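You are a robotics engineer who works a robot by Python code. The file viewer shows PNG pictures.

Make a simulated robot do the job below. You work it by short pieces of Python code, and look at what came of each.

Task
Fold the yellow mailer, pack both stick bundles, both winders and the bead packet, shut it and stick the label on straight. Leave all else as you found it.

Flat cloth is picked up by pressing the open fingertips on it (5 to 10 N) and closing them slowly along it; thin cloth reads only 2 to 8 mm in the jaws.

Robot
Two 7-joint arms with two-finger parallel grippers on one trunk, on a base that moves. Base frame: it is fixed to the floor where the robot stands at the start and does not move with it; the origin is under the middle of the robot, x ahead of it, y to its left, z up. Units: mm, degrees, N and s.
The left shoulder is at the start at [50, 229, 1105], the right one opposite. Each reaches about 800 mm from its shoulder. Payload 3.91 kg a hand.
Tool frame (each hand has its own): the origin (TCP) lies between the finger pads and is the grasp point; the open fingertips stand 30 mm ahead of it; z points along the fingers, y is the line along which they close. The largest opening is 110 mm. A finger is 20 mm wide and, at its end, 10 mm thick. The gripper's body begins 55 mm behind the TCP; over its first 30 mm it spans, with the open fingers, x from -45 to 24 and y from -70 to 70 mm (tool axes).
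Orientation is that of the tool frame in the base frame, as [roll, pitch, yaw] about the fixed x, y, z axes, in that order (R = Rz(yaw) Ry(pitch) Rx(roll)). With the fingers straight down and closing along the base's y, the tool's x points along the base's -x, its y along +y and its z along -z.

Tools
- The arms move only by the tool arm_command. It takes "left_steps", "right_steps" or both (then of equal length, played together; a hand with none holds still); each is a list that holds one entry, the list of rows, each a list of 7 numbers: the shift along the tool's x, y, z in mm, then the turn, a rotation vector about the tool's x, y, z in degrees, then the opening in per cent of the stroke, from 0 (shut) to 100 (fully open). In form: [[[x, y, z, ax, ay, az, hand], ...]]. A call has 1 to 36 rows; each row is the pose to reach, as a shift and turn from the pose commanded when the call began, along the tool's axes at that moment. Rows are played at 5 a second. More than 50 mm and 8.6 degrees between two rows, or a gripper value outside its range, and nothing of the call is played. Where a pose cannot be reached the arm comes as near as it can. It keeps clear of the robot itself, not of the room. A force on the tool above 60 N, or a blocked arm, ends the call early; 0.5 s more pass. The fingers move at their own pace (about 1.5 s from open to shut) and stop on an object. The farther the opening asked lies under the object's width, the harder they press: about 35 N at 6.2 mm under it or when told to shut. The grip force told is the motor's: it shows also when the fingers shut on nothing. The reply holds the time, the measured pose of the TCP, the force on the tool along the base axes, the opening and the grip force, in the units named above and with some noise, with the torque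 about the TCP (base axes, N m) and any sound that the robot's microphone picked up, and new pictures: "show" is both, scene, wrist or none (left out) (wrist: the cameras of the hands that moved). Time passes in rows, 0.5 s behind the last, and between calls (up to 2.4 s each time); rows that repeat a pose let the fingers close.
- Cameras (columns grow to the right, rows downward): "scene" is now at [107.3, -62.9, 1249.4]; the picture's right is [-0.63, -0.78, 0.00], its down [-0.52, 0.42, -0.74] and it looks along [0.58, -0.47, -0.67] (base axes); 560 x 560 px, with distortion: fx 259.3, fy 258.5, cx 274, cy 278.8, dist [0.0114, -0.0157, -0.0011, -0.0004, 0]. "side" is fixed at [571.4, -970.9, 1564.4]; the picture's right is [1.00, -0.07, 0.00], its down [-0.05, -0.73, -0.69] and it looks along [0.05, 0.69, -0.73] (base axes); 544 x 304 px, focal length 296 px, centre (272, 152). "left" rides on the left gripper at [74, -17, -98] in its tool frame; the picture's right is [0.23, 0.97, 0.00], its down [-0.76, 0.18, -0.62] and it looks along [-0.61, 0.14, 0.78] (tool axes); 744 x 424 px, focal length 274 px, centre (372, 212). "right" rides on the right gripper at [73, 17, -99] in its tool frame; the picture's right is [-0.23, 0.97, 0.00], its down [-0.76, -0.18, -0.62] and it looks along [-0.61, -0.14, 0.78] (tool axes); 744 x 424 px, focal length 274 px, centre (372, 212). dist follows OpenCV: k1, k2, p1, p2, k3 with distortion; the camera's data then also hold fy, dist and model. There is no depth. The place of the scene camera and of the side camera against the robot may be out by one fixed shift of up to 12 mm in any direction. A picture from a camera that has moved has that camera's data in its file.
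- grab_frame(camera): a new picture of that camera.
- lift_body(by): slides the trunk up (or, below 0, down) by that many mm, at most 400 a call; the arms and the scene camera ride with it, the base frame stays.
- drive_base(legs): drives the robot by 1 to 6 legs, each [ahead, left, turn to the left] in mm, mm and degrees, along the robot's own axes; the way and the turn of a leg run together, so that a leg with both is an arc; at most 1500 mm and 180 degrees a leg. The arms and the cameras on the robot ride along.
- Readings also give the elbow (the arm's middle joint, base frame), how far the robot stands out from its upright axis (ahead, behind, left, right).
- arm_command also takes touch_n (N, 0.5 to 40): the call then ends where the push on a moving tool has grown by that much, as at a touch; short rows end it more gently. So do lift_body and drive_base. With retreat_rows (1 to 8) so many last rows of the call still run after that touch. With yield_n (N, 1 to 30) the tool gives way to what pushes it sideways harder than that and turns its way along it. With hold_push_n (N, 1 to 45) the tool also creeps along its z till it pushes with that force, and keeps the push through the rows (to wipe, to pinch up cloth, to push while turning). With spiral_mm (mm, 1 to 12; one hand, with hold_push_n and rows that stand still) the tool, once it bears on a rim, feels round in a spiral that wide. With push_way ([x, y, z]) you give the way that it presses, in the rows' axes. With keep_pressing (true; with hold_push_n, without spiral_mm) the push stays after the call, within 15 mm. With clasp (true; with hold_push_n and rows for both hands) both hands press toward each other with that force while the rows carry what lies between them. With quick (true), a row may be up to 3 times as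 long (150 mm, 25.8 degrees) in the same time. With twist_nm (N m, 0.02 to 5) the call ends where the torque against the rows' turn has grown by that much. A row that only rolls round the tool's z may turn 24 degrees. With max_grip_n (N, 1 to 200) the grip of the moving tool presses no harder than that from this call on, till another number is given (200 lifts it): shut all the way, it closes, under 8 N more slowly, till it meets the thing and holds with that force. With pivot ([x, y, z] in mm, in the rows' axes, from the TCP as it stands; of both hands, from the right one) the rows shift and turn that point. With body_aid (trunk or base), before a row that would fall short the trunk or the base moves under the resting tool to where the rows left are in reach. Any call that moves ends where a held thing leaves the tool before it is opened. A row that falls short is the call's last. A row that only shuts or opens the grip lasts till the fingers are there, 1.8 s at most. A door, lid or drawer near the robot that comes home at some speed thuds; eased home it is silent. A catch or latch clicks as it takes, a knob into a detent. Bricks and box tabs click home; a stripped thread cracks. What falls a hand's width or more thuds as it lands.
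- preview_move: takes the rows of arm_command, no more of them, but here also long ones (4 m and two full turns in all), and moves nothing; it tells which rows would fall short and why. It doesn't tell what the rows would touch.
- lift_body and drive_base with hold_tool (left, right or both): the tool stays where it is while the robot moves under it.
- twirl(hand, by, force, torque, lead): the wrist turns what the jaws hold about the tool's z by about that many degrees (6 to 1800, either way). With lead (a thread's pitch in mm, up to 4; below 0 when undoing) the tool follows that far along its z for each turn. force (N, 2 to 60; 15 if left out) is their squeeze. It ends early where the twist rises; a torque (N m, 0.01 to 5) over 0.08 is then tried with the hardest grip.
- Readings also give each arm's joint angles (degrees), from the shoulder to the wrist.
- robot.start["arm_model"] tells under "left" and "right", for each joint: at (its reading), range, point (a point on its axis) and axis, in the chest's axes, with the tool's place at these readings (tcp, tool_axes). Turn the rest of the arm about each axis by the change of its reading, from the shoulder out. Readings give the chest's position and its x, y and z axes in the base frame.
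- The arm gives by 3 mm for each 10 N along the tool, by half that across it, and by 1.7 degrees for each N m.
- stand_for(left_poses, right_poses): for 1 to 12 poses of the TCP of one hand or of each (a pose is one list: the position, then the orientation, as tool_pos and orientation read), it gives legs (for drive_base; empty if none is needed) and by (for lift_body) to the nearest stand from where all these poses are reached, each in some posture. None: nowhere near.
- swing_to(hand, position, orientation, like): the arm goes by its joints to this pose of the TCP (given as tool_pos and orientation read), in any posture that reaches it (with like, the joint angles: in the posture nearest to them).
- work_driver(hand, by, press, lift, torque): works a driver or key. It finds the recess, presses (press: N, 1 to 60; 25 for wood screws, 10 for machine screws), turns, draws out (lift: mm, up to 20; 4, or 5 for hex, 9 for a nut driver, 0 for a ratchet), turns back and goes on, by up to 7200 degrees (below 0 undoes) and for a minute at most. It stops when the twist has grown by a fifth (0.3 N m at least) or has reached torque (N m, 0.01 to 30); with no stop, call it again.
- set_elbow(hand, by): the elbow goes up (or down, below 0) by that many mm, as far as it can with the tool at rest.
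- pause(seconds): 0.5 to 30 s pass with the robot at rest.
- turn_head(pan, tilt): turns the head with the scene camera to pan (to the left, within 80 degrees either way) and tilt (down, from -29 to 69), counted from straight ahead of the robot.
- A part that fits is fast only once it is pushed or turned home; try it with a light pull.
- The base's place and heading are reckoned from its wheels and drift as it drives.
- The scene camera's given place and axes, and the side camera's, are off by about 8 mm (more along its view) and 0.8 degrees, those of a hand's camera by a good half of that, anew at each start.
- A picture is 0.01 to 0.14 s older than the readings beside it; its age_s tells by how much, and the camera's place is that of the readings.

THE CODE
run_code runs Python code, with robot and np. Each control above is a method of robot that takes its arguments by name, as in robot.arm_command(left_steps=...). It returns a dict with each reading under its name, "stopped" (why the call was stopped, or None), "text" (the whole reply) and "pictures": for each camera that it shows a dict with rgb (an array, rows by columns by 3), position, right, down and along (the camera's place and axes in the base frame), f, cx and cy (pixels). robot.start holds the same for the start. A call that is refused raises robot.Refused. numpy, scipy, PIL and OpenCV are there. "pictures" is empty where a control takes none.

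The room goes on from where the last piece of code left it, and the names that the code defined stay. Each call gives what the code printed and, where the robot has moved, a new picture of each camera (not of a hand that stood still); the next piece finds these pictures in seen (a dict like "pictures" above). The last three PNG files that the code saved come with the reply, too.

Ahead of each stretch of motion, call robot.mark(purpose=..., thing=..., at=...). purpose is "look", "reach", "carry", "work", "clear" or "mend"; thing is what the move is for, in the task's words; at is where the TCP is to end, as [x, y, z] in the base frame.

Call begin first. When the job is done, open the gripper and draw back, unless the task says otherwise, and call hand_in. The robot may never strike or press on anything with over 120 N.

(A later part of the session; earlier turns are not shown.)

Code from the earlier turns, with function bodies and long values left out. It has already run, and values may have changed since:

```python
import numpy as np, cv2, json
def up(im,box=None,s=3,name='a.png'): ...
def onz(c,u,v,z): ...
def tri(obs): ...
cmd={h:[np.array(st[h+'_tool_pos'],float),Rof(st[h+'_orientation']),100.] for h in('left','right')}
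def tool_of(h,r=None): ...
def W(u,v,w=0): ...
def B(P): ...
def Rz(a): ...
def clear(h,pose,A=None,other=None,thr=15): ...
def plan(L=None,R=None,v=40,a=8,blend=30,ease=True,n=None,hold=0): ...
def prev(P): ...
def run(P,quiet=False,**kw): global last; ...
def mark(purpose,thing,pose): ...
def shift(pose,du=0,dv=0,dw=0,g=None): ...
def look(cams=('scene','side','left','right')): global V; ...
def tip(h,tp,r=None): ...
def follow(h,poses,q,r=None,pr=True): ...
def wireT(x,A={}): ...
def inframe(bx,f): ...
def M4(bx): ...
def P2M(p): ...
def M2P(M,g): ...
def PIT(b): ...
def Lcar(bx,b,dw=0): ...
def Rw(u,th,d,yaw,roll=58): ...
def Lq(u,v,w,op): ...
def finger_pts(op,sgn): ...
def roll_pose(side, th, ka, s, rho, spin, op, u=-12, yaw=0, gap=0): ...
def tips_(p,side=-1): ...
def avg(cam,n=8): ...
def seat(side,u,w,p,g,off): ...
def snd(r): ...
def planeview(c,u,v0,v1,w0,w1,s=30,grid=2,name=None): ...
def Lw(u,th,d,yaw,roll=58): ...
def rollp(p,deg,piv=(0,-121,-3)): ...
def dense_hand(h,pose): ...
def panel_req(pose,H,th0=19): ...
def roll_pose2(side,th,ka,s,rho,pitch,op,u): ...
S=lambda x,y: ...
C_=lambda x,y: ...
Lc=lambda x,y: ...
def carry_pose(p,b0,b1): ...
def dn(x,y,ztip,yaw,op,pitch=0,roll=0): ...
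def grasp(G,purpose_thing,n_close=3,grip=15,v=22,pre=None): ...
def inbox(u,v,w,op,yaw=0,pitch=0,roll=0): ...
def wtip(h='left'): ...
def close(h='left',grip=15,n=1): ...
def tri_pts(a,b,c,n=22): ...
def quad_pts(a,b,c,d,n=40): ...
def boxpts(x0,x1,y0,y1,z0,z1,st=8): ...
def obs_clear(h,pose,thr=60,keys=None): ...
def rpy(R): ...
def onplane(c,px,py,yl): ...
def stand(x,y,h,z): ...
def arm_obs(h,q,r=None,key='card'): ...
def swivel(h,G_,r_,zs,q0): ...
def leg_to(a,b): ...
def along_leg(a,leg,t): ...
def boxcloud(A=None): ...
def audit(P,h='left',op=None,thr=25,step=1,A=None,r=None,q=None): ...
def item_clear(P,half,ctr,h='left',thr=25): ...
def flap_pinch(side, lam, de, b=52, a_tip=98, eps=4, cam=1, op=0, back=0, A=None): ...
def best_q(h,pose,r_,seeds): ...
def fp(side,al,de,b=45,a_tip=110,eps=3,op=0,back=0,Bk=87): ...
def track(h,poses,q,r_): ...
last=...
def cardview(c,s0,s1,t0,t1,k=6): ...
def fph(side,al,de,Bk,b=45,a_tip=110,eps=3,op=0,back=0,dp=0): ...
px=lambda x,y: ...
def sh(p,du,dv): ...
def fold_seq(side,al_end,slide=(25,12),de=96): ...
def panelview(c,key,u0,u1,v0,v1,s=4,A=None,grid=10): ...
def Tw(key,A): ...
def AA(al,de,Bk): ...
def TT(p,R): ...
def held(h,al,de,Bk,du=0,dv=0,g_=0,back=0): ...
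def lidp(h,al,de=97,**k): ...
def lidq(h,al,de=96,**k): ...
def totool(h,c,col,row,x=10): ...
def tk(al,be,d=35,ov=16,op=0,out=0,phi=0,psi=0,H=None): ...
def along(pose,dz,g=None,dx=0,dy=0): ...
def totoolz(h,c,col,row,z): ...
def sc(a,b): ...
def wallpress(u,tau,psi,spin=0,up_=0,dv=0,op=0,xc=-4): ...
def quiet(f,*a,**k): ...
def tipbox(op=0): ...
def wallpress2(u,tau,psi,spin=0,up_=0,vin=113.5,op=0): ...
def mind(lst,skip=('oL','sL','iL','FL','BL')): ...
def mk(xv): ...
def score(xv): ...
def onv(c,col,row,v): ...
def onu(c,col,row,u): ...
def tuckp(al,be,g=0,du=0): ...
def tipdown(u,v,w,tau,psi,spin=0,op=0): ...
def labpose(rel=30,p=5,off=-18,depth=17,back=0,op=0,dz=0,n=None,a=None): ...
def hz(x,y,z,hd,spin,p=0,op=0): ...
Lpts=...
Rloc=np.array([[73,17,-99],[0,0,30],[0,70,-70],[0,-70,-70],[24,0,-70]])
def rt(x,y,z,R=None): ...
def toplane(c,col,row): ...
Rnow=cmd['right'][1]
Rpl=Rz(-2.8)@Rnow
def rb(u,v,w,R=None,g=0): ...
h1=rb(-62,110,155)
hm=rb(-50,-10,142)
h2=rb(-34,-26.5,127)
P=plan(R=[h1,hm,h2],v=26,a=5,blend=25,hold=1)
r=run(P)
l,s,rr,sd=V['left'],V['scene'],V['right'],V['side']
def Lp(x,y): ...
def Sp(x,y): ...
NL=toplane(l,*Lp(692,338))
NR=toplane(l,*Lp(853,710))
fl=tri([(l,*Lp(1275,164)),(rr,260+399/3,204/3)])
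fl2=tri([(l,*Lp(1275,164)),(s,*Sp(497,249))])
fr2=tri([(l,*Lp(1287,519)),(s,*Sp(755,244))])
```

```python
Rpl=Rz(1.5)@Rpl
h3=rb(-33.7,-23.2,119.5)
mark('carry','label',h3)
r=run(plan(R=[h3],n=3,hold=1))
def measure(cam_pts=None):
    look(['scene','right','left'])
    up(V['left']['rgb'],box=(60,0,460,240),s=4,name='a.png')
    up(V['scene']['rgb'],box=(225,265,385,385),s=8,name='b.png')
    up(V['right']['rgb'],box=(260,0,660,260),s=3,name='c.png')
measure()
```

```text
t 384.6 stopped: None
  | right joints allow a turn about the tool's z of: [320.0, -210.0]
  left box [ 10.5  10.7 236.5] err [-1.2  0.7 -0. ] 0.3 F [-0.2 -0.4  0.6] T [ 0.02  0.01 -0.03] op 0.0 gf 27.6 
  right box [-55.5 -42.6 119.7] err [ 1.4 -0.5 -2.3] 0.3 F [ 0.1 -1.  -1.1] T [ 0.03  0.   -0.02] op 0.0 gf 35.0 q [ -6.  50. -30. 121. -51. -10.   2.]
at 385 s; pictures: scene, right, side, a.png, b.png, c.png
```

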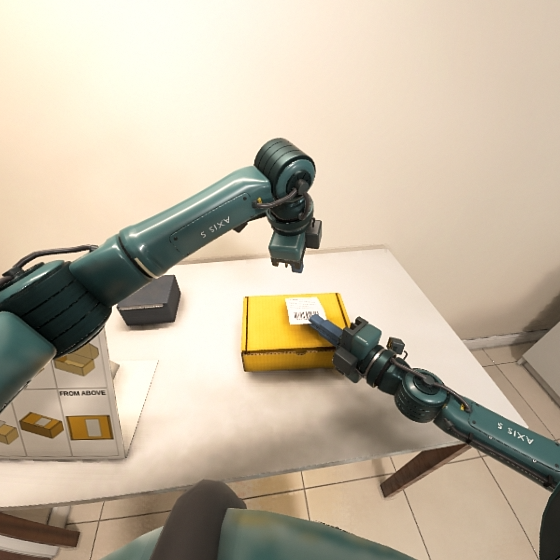

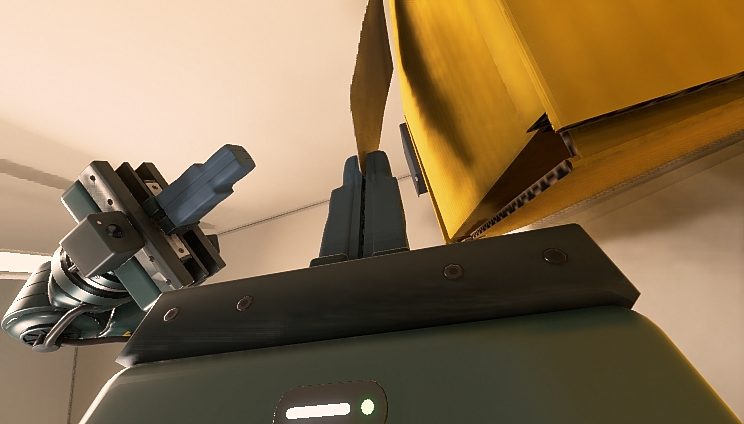

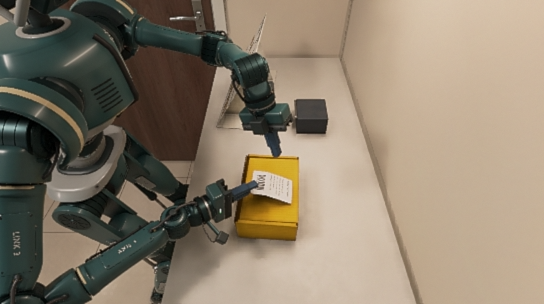

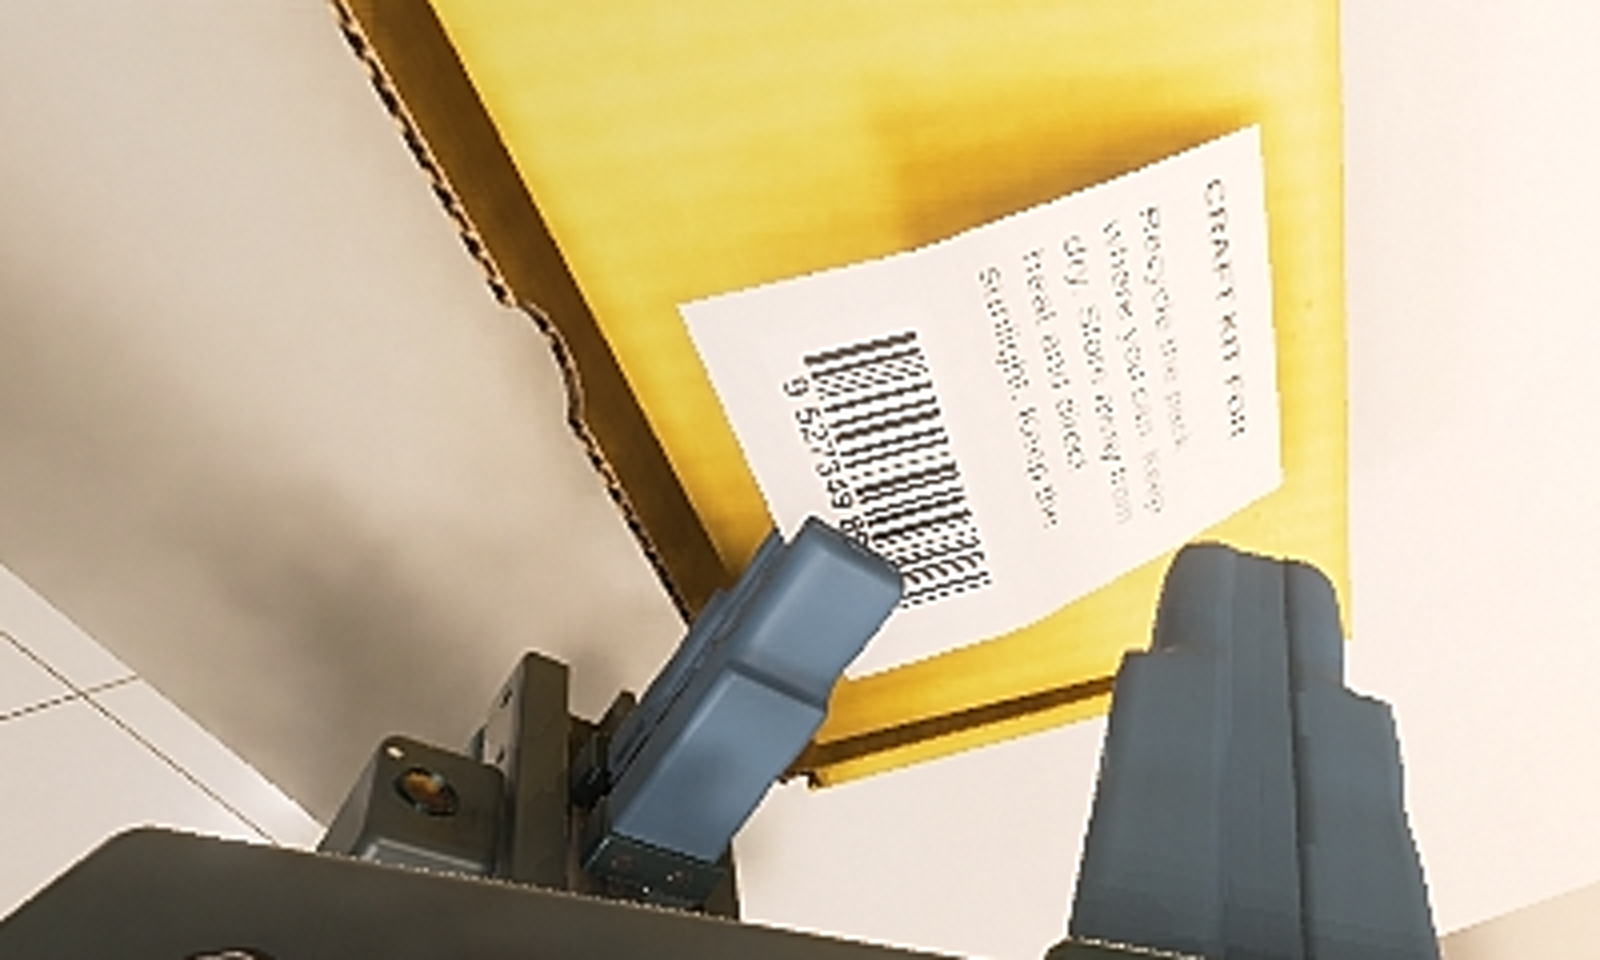

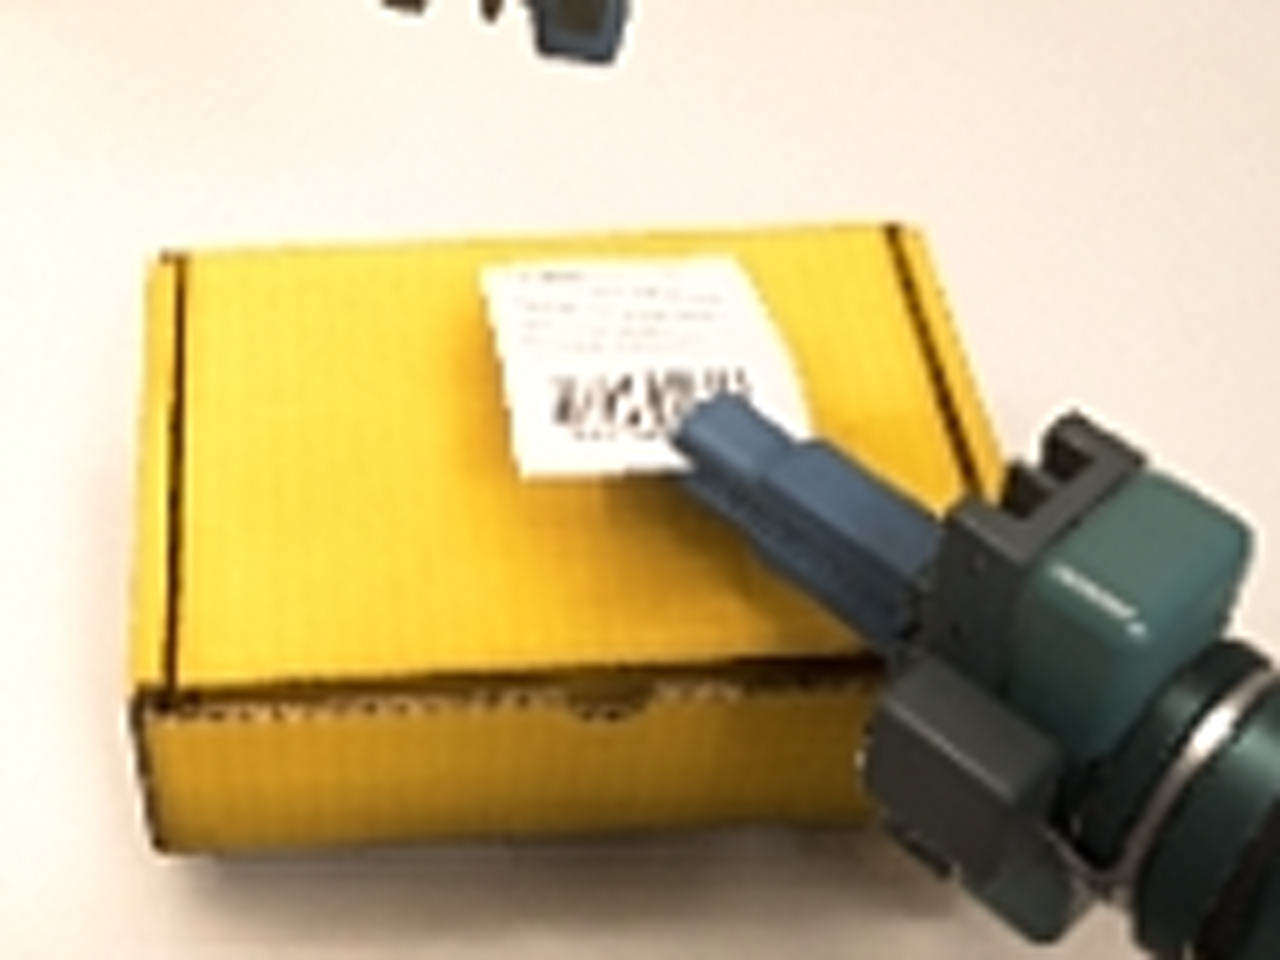

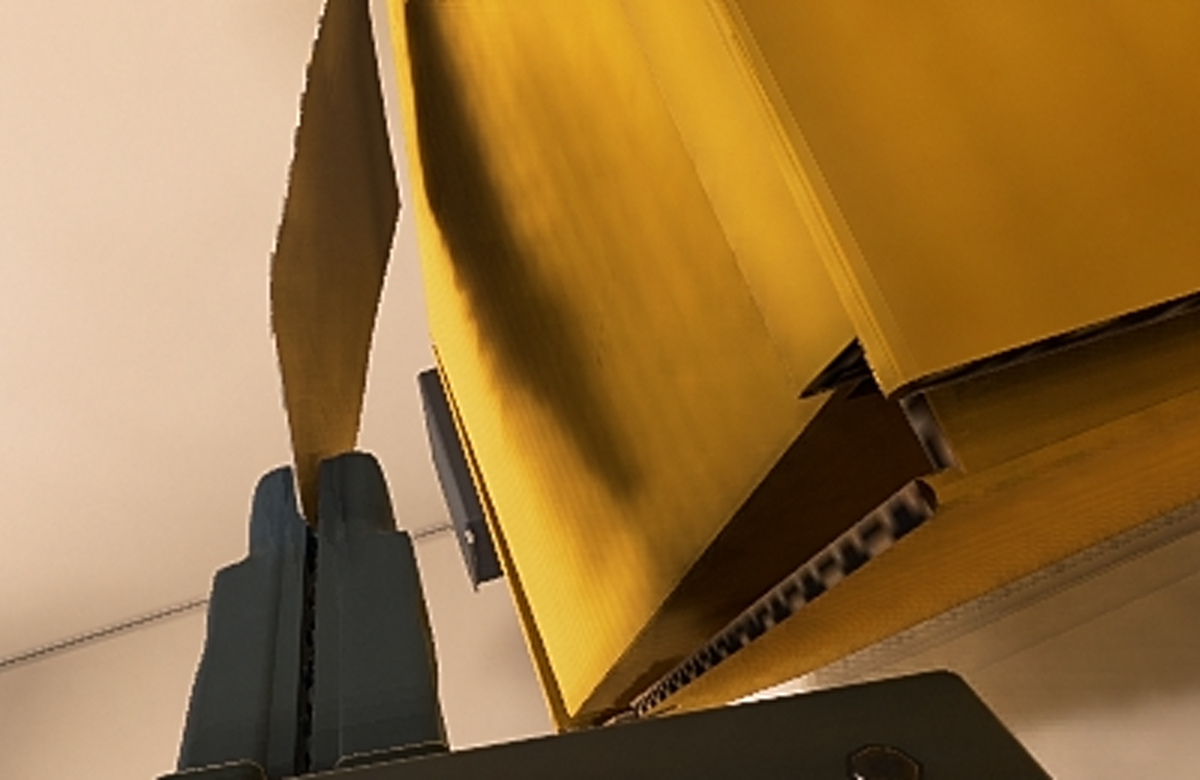

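```python
l,s,rr=V['left'],V['scene'],V['right']
pR,RR=tool_of('right')[:2]
NL=B(toplane(l,*Lp(677,305))); NR=B(toplane(l,*Lp(848,680)))
print(NL,NR,np.degrees(np.arctan2(NR[0]-NL[0],NL[1]-NR[1])))
for w_ in (81,83):
    a=B(onz(l,*Lp(1258,123),822.7+w_)); b=B(onz(l,*Lp(1282,484),822.7+w_)); print(w_,a,b,np.linalg.norm(a-b),np.degrees(np.arctan2(b[0]-a[0],a[1]-b[1])),np.degrees(np.arctan2(a[1]-NL[1],a[0]-NL[0])))
a,b=B(onz(s,*Sp(479,266),822.7+82)),B(onz(s,*Sp(736,255),822.7+82)); print('scene',a,b,np.degrees(np.arctan2(b[0]-a[0],a[1]-b[1])),B(toplane(s,*Sp(523,478))))
print(tip('right',[0,0,30]))
# card: label place on the lid, by homography
import cv2
src=np.float32([[661,413],[1096,403],[1138,640],[713,655]]); dst=np.float32([[-119.5,78],[119.5,78],[119.5,-78],[-119.5,-78]])
Hm=cv2.getPerspectiveTransform(src,dst)
print(cv2.perspectiveTransform(np.float32([[[853,445],[987,440],[1020,615],[887,620]]]),Hm))
```

```text
[-44.28  20.22 118.48] [-43.47 -56.79 118.52] 0.5996987241268124
81 [63.78 20.85 81.  ] [ 64.96 -56.6   81.  ] 77.45322688858818 0.8716159056543931 0.33078173536055144
83 [63.21 21.4  83.  ] [ 64.38 -55.39  83.  ] 76.79964346290281 0.8716159056544266 0.6301353503690292
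scene [60.83 23.2  82.  ] [ 62.16 -54.52  82.  ] 0.9836127048956769 [-48.4   21.18 118.89]
[-32.2 -23.7 117.4]
[[[-19.27  54.84]
  [ 55.04  55.91]
  [ 55.18 -58.69]
  [-19.71 -59.02]]]
at 385 s; pictures: none, as the robot has not moved
```

```python
h4=rb(-34.4,-23.0,112.5); h5=rb(-37.5,-23.0,104); h6=rb(-39.8,-23.0,95.5)
mark('carry','label',h6)
r=run(plan(R=[h4,h5,h6],v=4,a=3,blend=2,ease=False,hold=1)); snd(r)
print(tip('right',[0,0,30]))
measure()
```

```text
t 386.5 stopped: None
  | right joints allow a turn about the tool's z of: [320.0, -210.0]
  left box [ 10.6  10.7 236.5] err [-1.2  0.7 -0. ] 0.4 F [0.3 0.7 0.2] T [ 0.   -0.02  0.01] op 0.0 gf 27.5 
  right box [-63.5 -40.1  96.4] err [-0.5  1.8 -1.6] 0.3 F [ 1.6  0.6 -0.4] T [ 0.04 -0.04  0.01] op 0.0 gf 35.4 q [-12.  44. -25. 118. -56.  -5.   2.]
SOUND: []
[-40.3 -21.3  94.1]
at 387 s; pictures: scene, right, side, a.png, b.png, c.png
```

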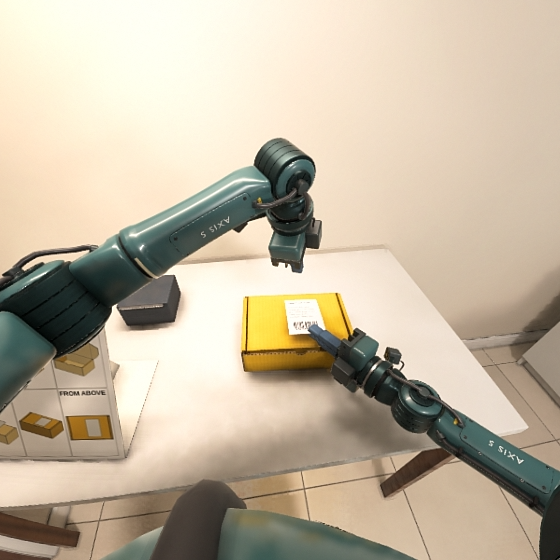

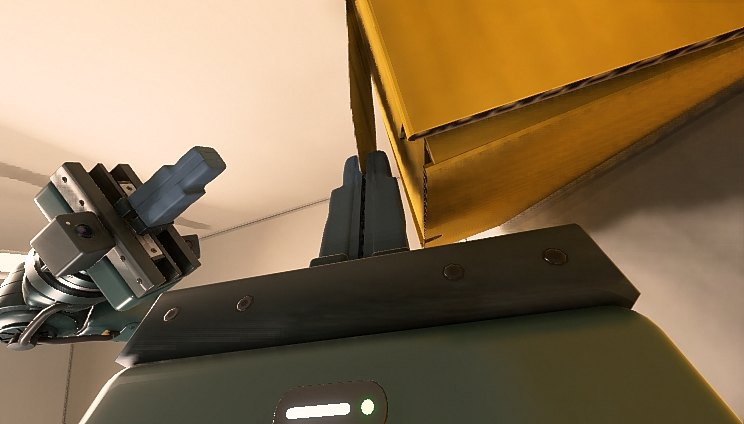

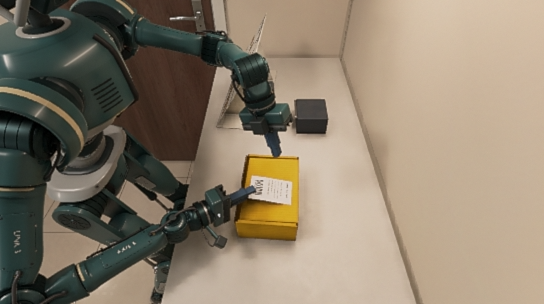

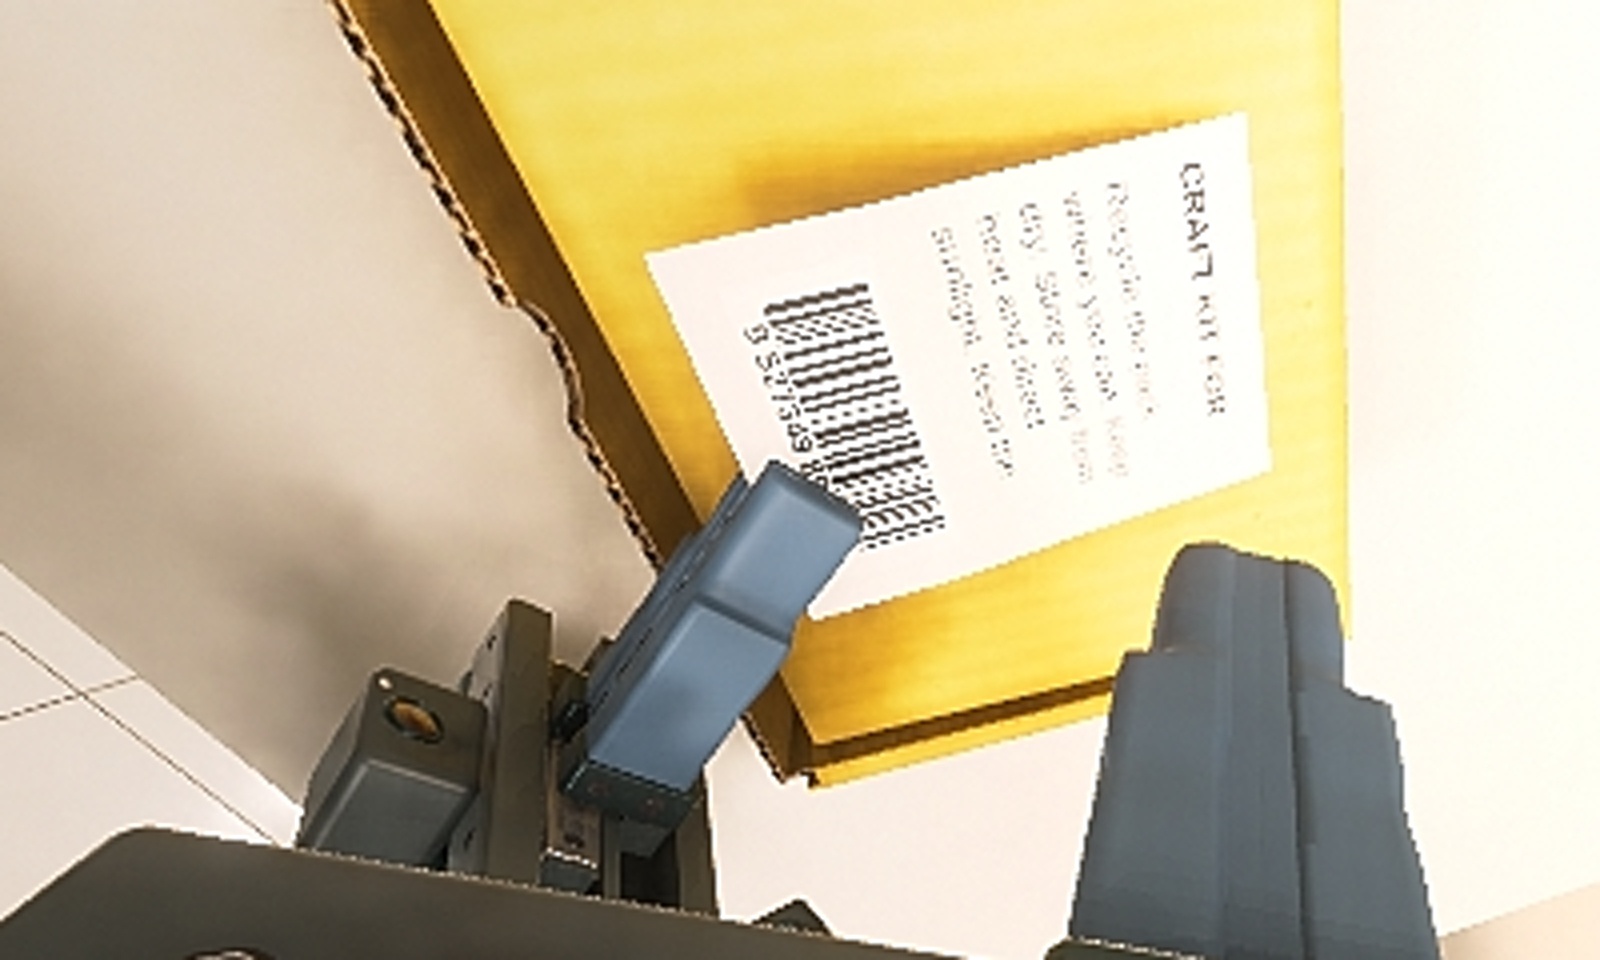

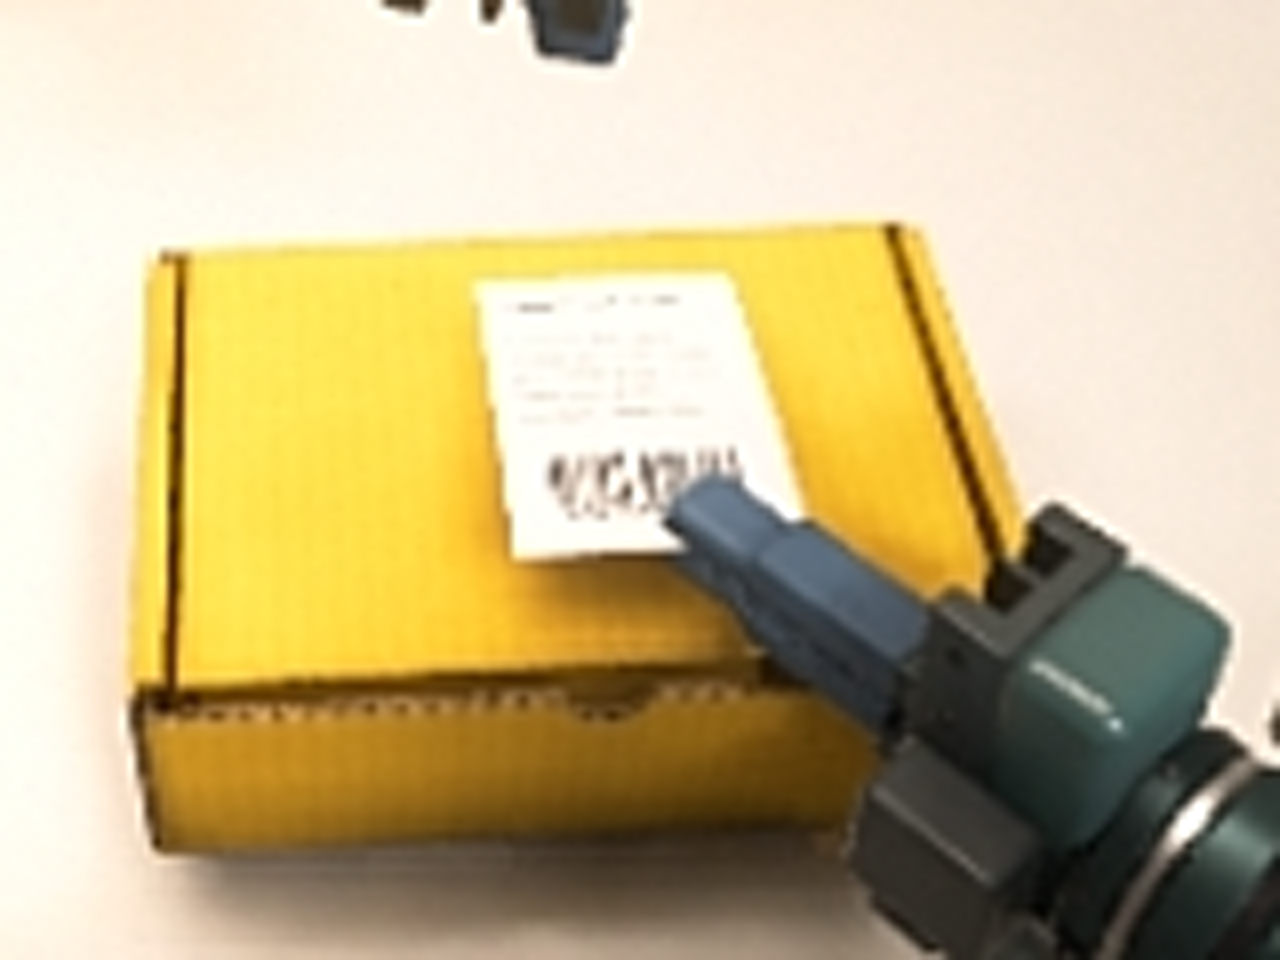

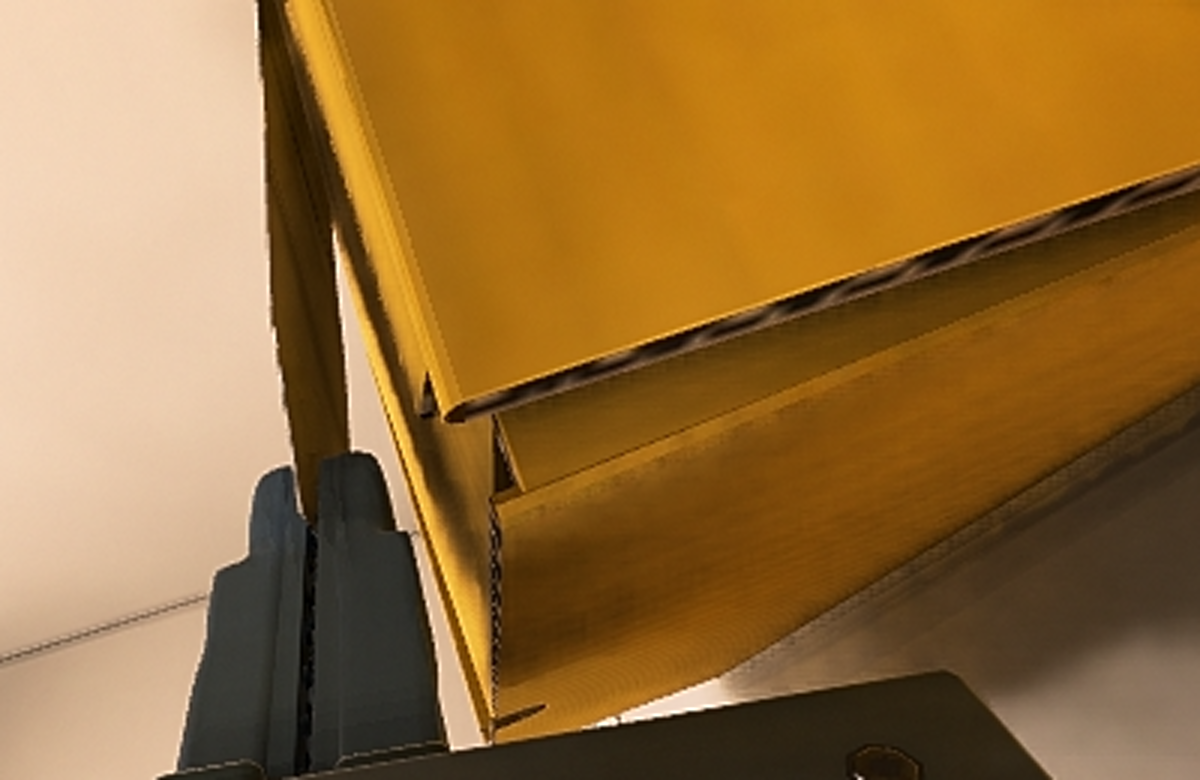

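```python
l,s,rr=V['left'],V['scene'],V['right']
pR,RR=tool_of('right')[:2]
NL=B(toplane(l,*Lp(643,255))); NR=B(toplane(l,*Lp(812,620)))
print(NL,NR,np.degrees(np.arctan2(NR[0]-NL[0],NL[1]-NR[1])))
for w_ in (77,):
    a=B(onz(l,*Lp(1246,112),822.7+w_)); b=B(onz(l,*Lp(1271,469),822.7+w_)); print(w_,a,b,np.linalg.norm(a-b),np.degrees(np.arctan2(b[0]-a[0],a[1]-b[1])),np.degrees(np.arctan2(a[1]-NL[1],a[0]-NL[0])))
a,b=B(onz(s,*Sp(473,282),822.7+77)),B(onz(s,*Sp(727,271),822.7+77)); print('scene',a,b,np.degrees(np.arctan2(b[0]-a[0],a[1]-b[1])),B(toplane(s,*Sp(515,559))))
lp=tipdown(50,-18,88,12,16,20)
P=plan(L=[lp],v=25,a=5)
audit(P,'left',thr=25,step=2); print(prev(P))
print(clear('left',tipdown(50,-18,77,12,16,20),other=cmd['right'],thr=60) if True else '')
```

```text
[-50.72  21.05  95.03] [-49.92 -55.72  95.07] 0.5921594869999958
77 [62.66 21.97 77.  ] [ 63.53 -54.24  77.  ] 76.21361577105283 0.6610717481212421 0.46637749247333726
scene [58.99 25.03 77.  ] [ 60.33 -51.99  77.  ] 0.9989949633893878 [-55.76  22.93  95.53]
0 [ 624 -469 1022] [  78   -6  -67   71 -120   92  134]  elb 1145.0 [120, 119] 293 [] []
2 [ 633 -478  982] [  74   -7  -70   67 -123   86  132]  elb 1127.0 [117, 116] 264 [] []
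4 [ 643 -488  937] [  71  -10  -72   60 -125   80  130]  elb 1110.0 [118, 117] 231 [] []
6 [ 648 -494  914] [  69  -11  -73   56 -126   77  128]  elb 1102.0 [121, 120] 214 [] []
7 rows: every row is in reach
every row is in reach
['f-1/lid 2', 'hands 32']
at 387 s; pictures: scene, side
```

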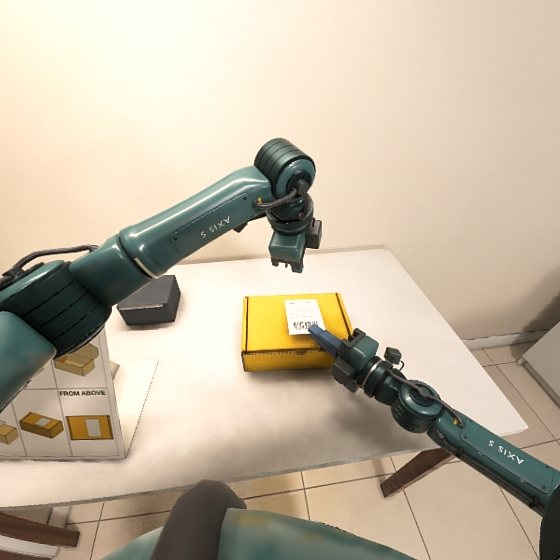

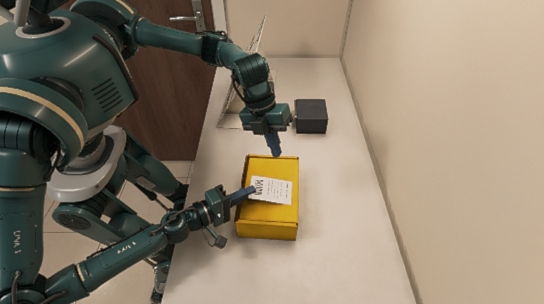

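```python
def lt(u,v,w): return tipdown(u+7.5,v-2.7,w,5,14,20)
print(clear('left',lt(47,-17,76),other=cmd['right'],thr=60))
mark('reach','label',lt(47,-17,86))
r=run(plan(L=[lt(47,-17,86)],v=28,a=5))
mark('work','press the label on',lt(47,-17,75))
r=run(plan(L=[lt(47,-17,68)],v=3,a=3,ease=False),touch_n=9); snd(r)
print(tip('left',[0,-8,30]))
measure()
```

```text
['f-1/lid 1', 'f+1/lid 3', 'hands 32']
t 388.3 stopped: None
  | left joints allow a turn about the tool's z of: [300.0, -50.0]
  left box [ 45.4 -17.3 117.3] err [-1.9 -0.1  0.2] 0.4 F [-0.  -0.5  0.2] T [-0.    0.02  0.01] op 0.0 gf 27.3 q [  73.  -18.  -75.   44. -124.   80.  123.]
  right box [-63.6 -40.1  96.5] err [-0.6  1.7 -1.5] 0.3 F [0.2 0.1 0.3] T [-0.02 -0.    0.02] op 0.0 gf 34.6 
t 389.9 stopped: stopped in row 6 (left hand): the force on the tool changed by as much as was asked; the commanded pose now lies on the row's line, as far along as the tool got
  | left joints allow a turn about the tool's z of: [300.0, -50.0]
  | stopped in row 6 (left hand): the force on the tool changed by as much as was asked; the commanded pose now lies on the row's line, as far along as the tool got
  left box [ 45.2 -17.  108.4] err [0. 0. 0.] 0.0 F [-1.   0.1  3.5] T [0.03 0.07 0.  ] op 0.0 gf 27.0 q [  72.  -19.  -75.   43. -124.   79.  123.]
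  right box [-63.1 -40.1  96.4] err [-0.2  1.8 -1.6] 0.3 F [ 0.3 -0.1  0.1] T [ 0.02  0.05 -0.03] op 0.0 gf 35.2 
SOUND: []
[ 45.1 -16.8  77.4]
at 390 s; pictures: scene, left, side, a.png, b.png, c.png
```

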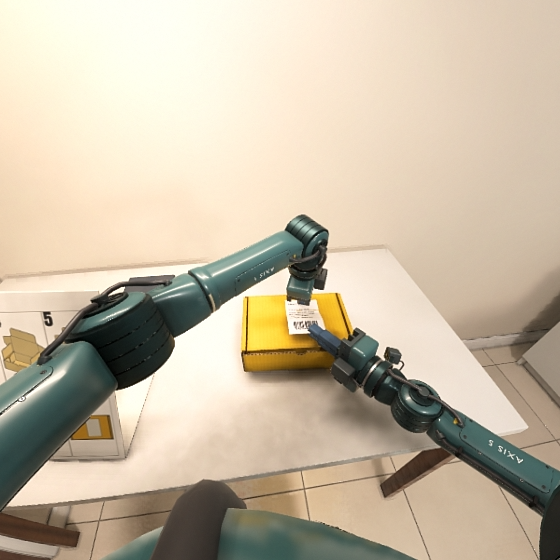

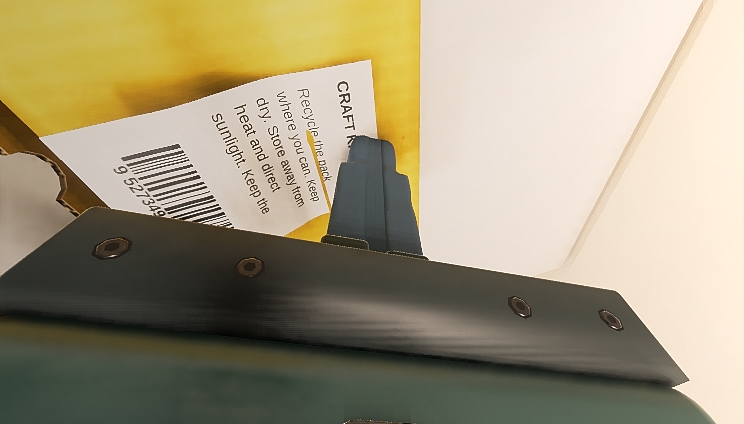

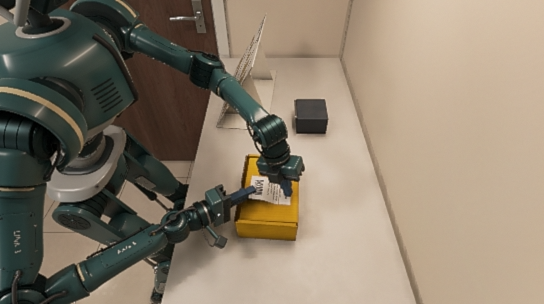

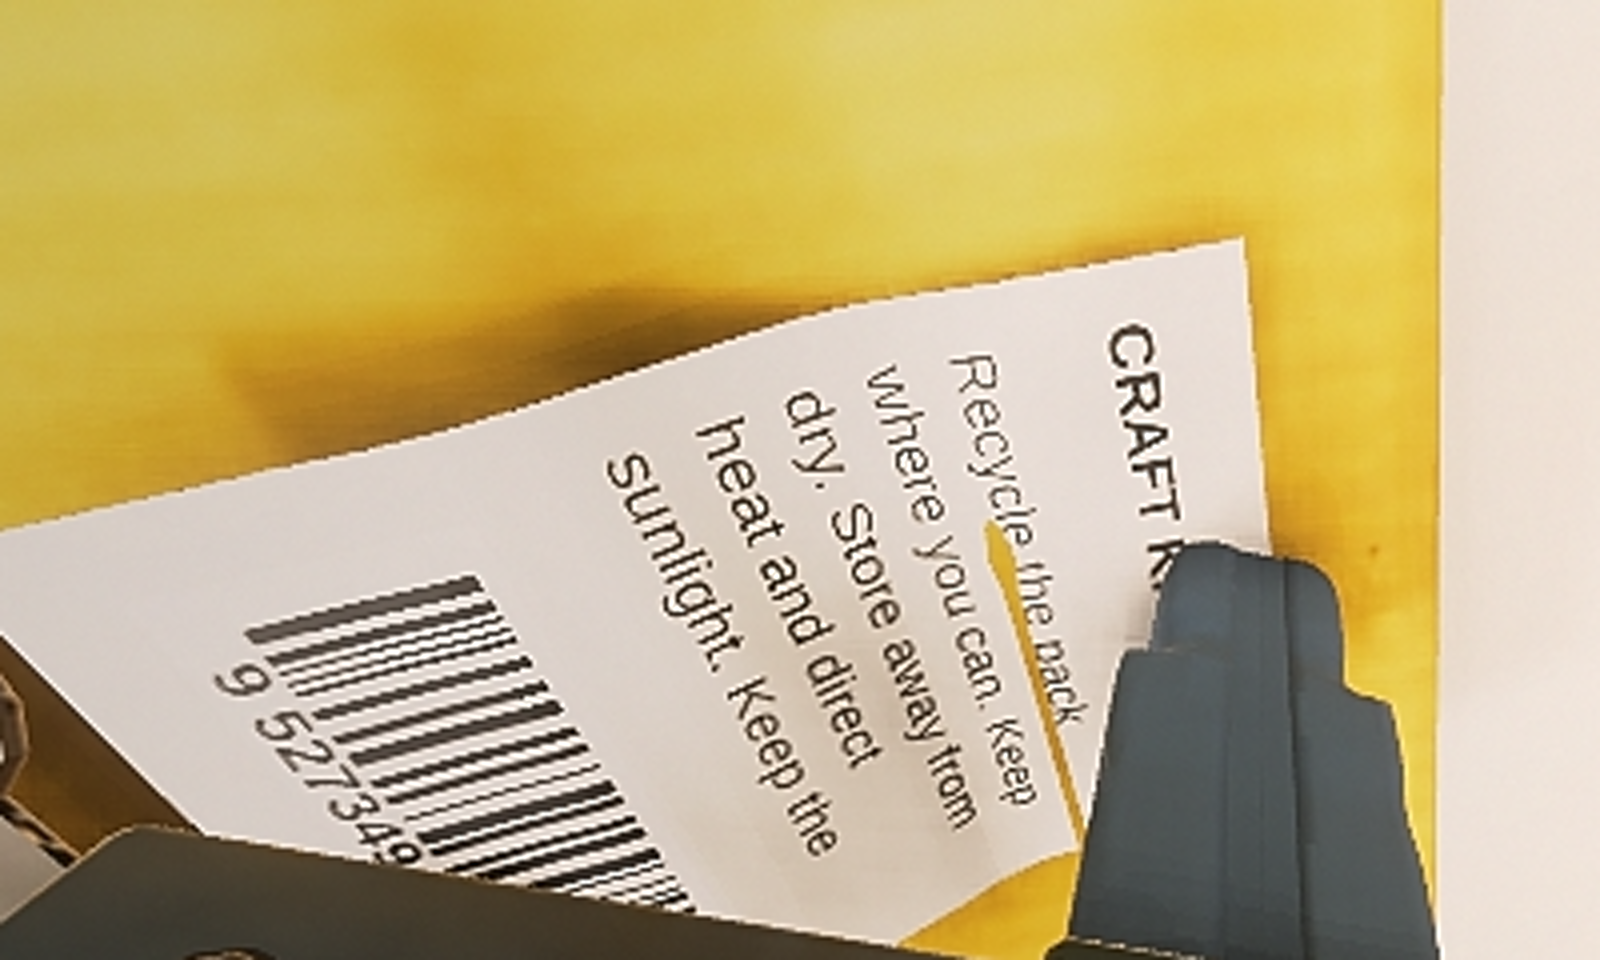

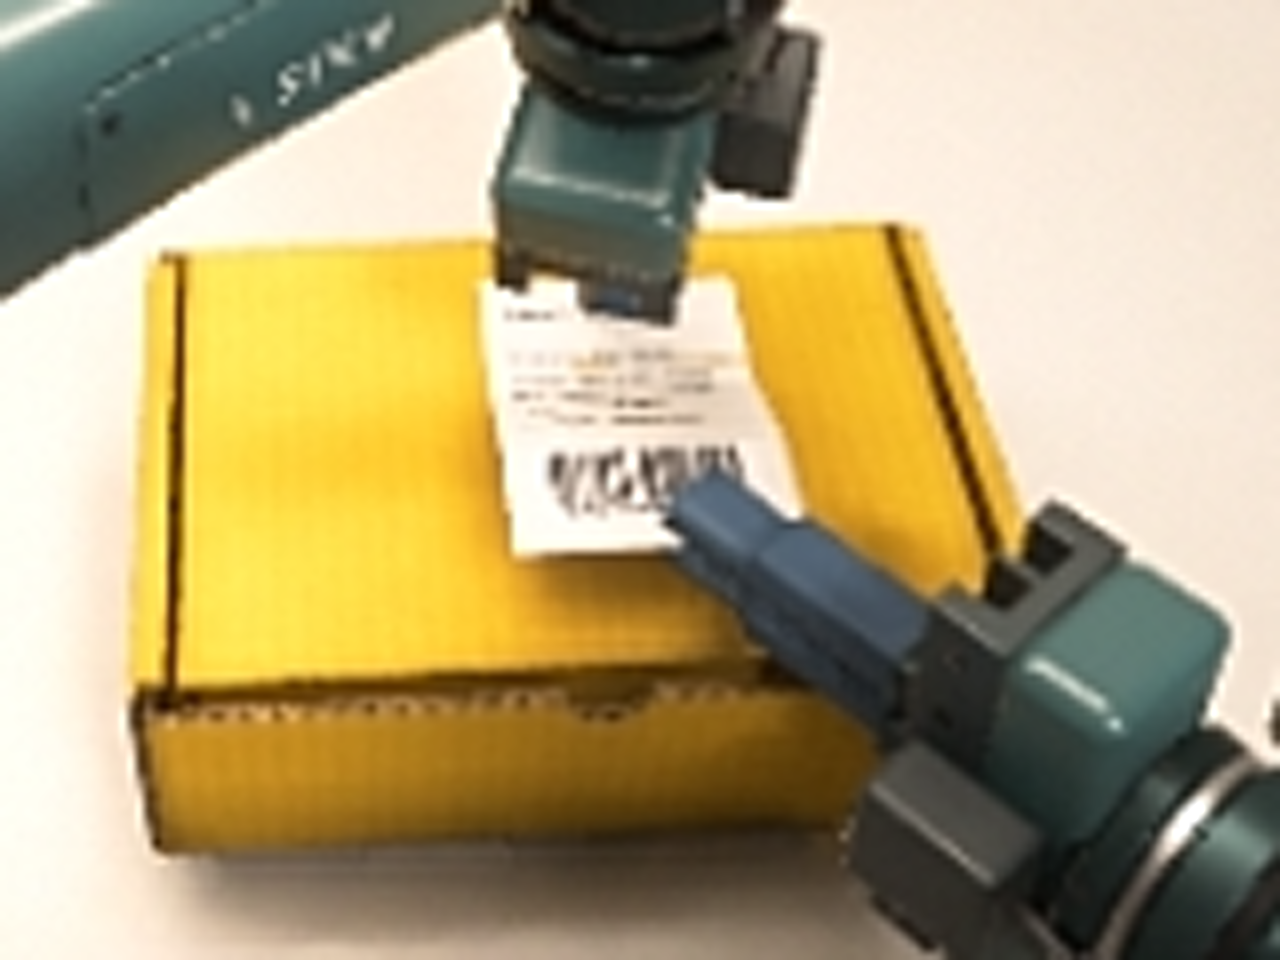

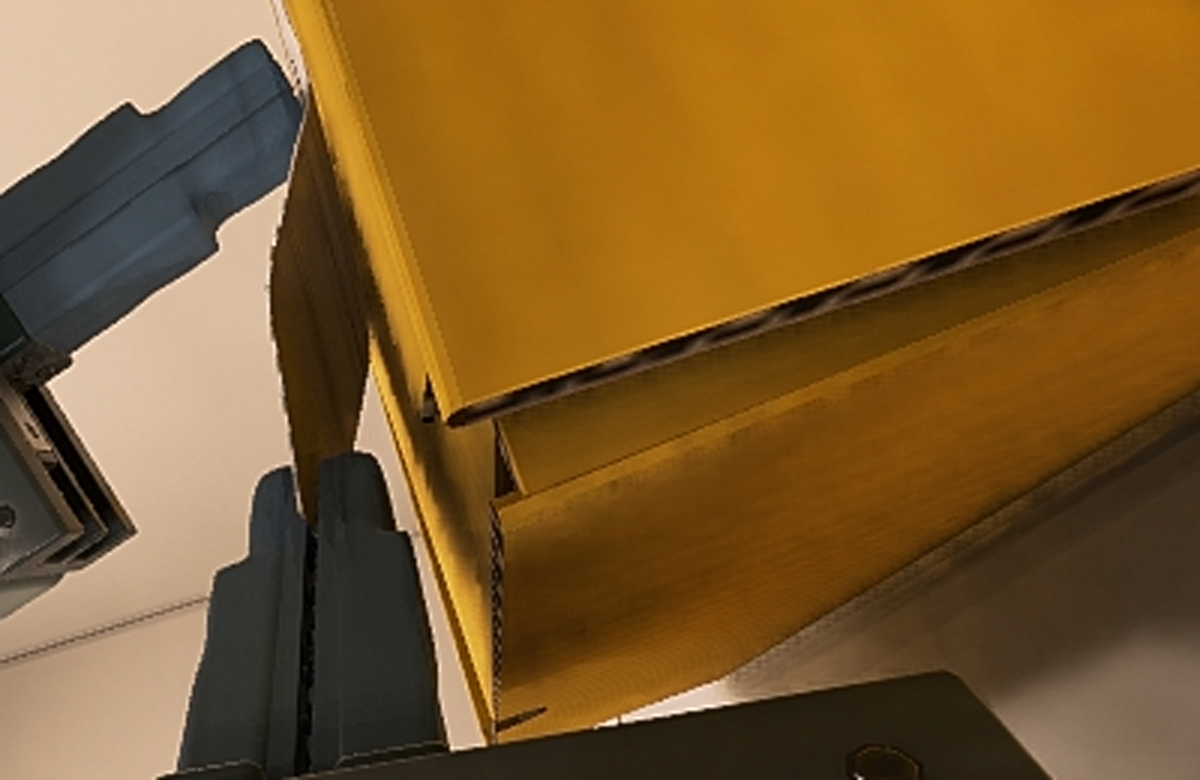

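```python
cr=cmd['right']
r0=shift([cr[0],cr[1],0],dw=3,g=8)
r1=shift(r0,du=-30,dv=-3,dw=1,g=9)
r2=shift(r0,du=-62,dv=-70,dw=30,g=30)
r3=shift(r0,du=-62,dv=-190,dw=85,g=100); r3=[r3[0],Rz(8)@r3[1],100]
Ld=shift(cmd['left'],dw=-2.5)
Pa=plan(R=[r1],v=11,a=5,ease=False)
cm=cmd['right']; cmd['right']=list(r1); Pb=plan(R=[r2,r3],v=32,a=5,blend=30); cmd['right']=cm
P={'right':[r0,r0]+list(Pa['right'])+list(Pb['right'])}
P['left']=[Ld]*len(P['right'])
audit(P,'right',thr=20)
print(prev(P))
```

```text
0 [ 558 -485  921] [-11  46 -26 119 -54  -6   2]  elb 980.0 [590, 483] 143 [] ['body/F 12', 'g+1/lid 5']
1 [ 558 -485  921] [-11  46 -26 119 -54  -6   2]  elb 980.0 [590, 483] 143 [] ['body/F 12', 'g+1/lid 5']
2 [ 548 -485  920] [-14  45 -24 120 -56  -5   2]  elb 978.0 [590, 485] 152 [] []
3 [ 538 -484  921] [-16  44 -23 122 -56  -5   1]  elb 980.0 [590, 487] 162 [] []
4 [ 528 -484  922] [-19  44 -21 123 -57  -5   1]  elb 981.0 [590, 489] 171 [] []
5 [ 522 -493  926] [-22  44 -18 125 -57  -3   2]  elb 986.0 [590, 500] 180 [] []
6 [ 510 -510  935] [-28  44 -11 127 -57   1   2]  elb 995.0 [590, 521] 197 [] []
7 [ 496 -533  945] [-35  43  -1 129 -55   6   2]  elb 1006.0 [590, 547] 220 [] []
8 [ 486 -557  957] [-41  42   8 130 -53  12   2]  elb 1017.0 [590, 576] 241 [] []
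9 [ 481 -578  967] [-44  42  15 129 -50  18   2]  elb 1026.0 [590, 602] 258 [] []
10 [ 477 -599  977] [-46  43  21 128 -47  24   3]  elb 1033.0 [590, 626] 275 [] []
11 [ 474 -619  987] [-47  43  27 126 -44  30   4]  elb 1039.0 [590, 651] 293 [] []
12 [ 470 -640  996] [-48  43  32 124 -42  35   5]  elb 1044.0 [590, 676] 313 [] []
13 [ 468 -655 1003] [-49  44  35 122 -40  39   5]  elb 1048.0 [590, 693] 327 [] []
14 [ 467 -661 1006] [-49  44  36 121 -40  41   5]  elb 1049.0 [590, 700] 333 [] []
15 rows: every row is in reach
every row is in reach
at 390 s; pictures: scene, side
```

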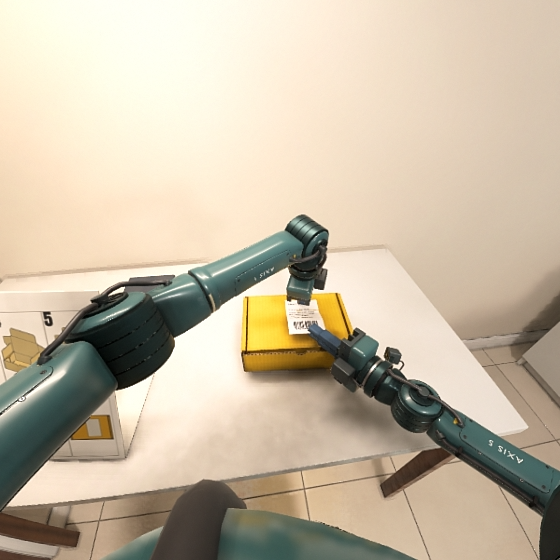

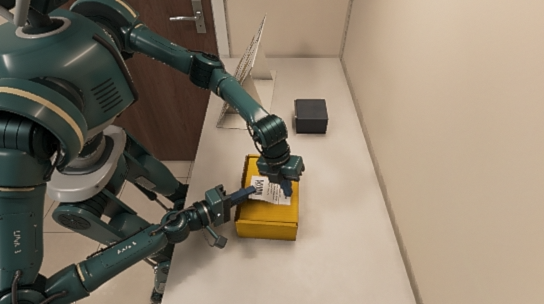

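```python
P={'right':[r0,r0]+list(Pa['right'])}; P['left']=[Ld]*len(P['right'])
mark('clear','label',r1)
r=run(P); snd(r)
measure()
```

```text
t 391.3 stopped: None
  | left joints allow a turn about the tool's z of: [300.0, -50.0]
  | right joints allow a turn about the tool's z of: [330.0, -210.0]
  left box [ 45.4 -17.  108.2] err [0.2 0.  2.3] 0.2 F [-0.6 -0.1  6.9] T [0.   0.05 0.01] op 0.0 gf 27.4 q [  72.  -19.  -75.   43. -124.   78.  123.]
  right box [-93.6 -44.6  99.7] err [-0.6  0.3 -2.3] 0.4 F [ 0.7 -0.2 -0.7] T [-0.01  0.01  0.02] op 10.3 gf 0.0 q [-20.  43. -21. 123. -58.  -4.   1.]
SOUND: []
at 391 s; pictures: scene, right, side, a.png, b.png, c.png
```

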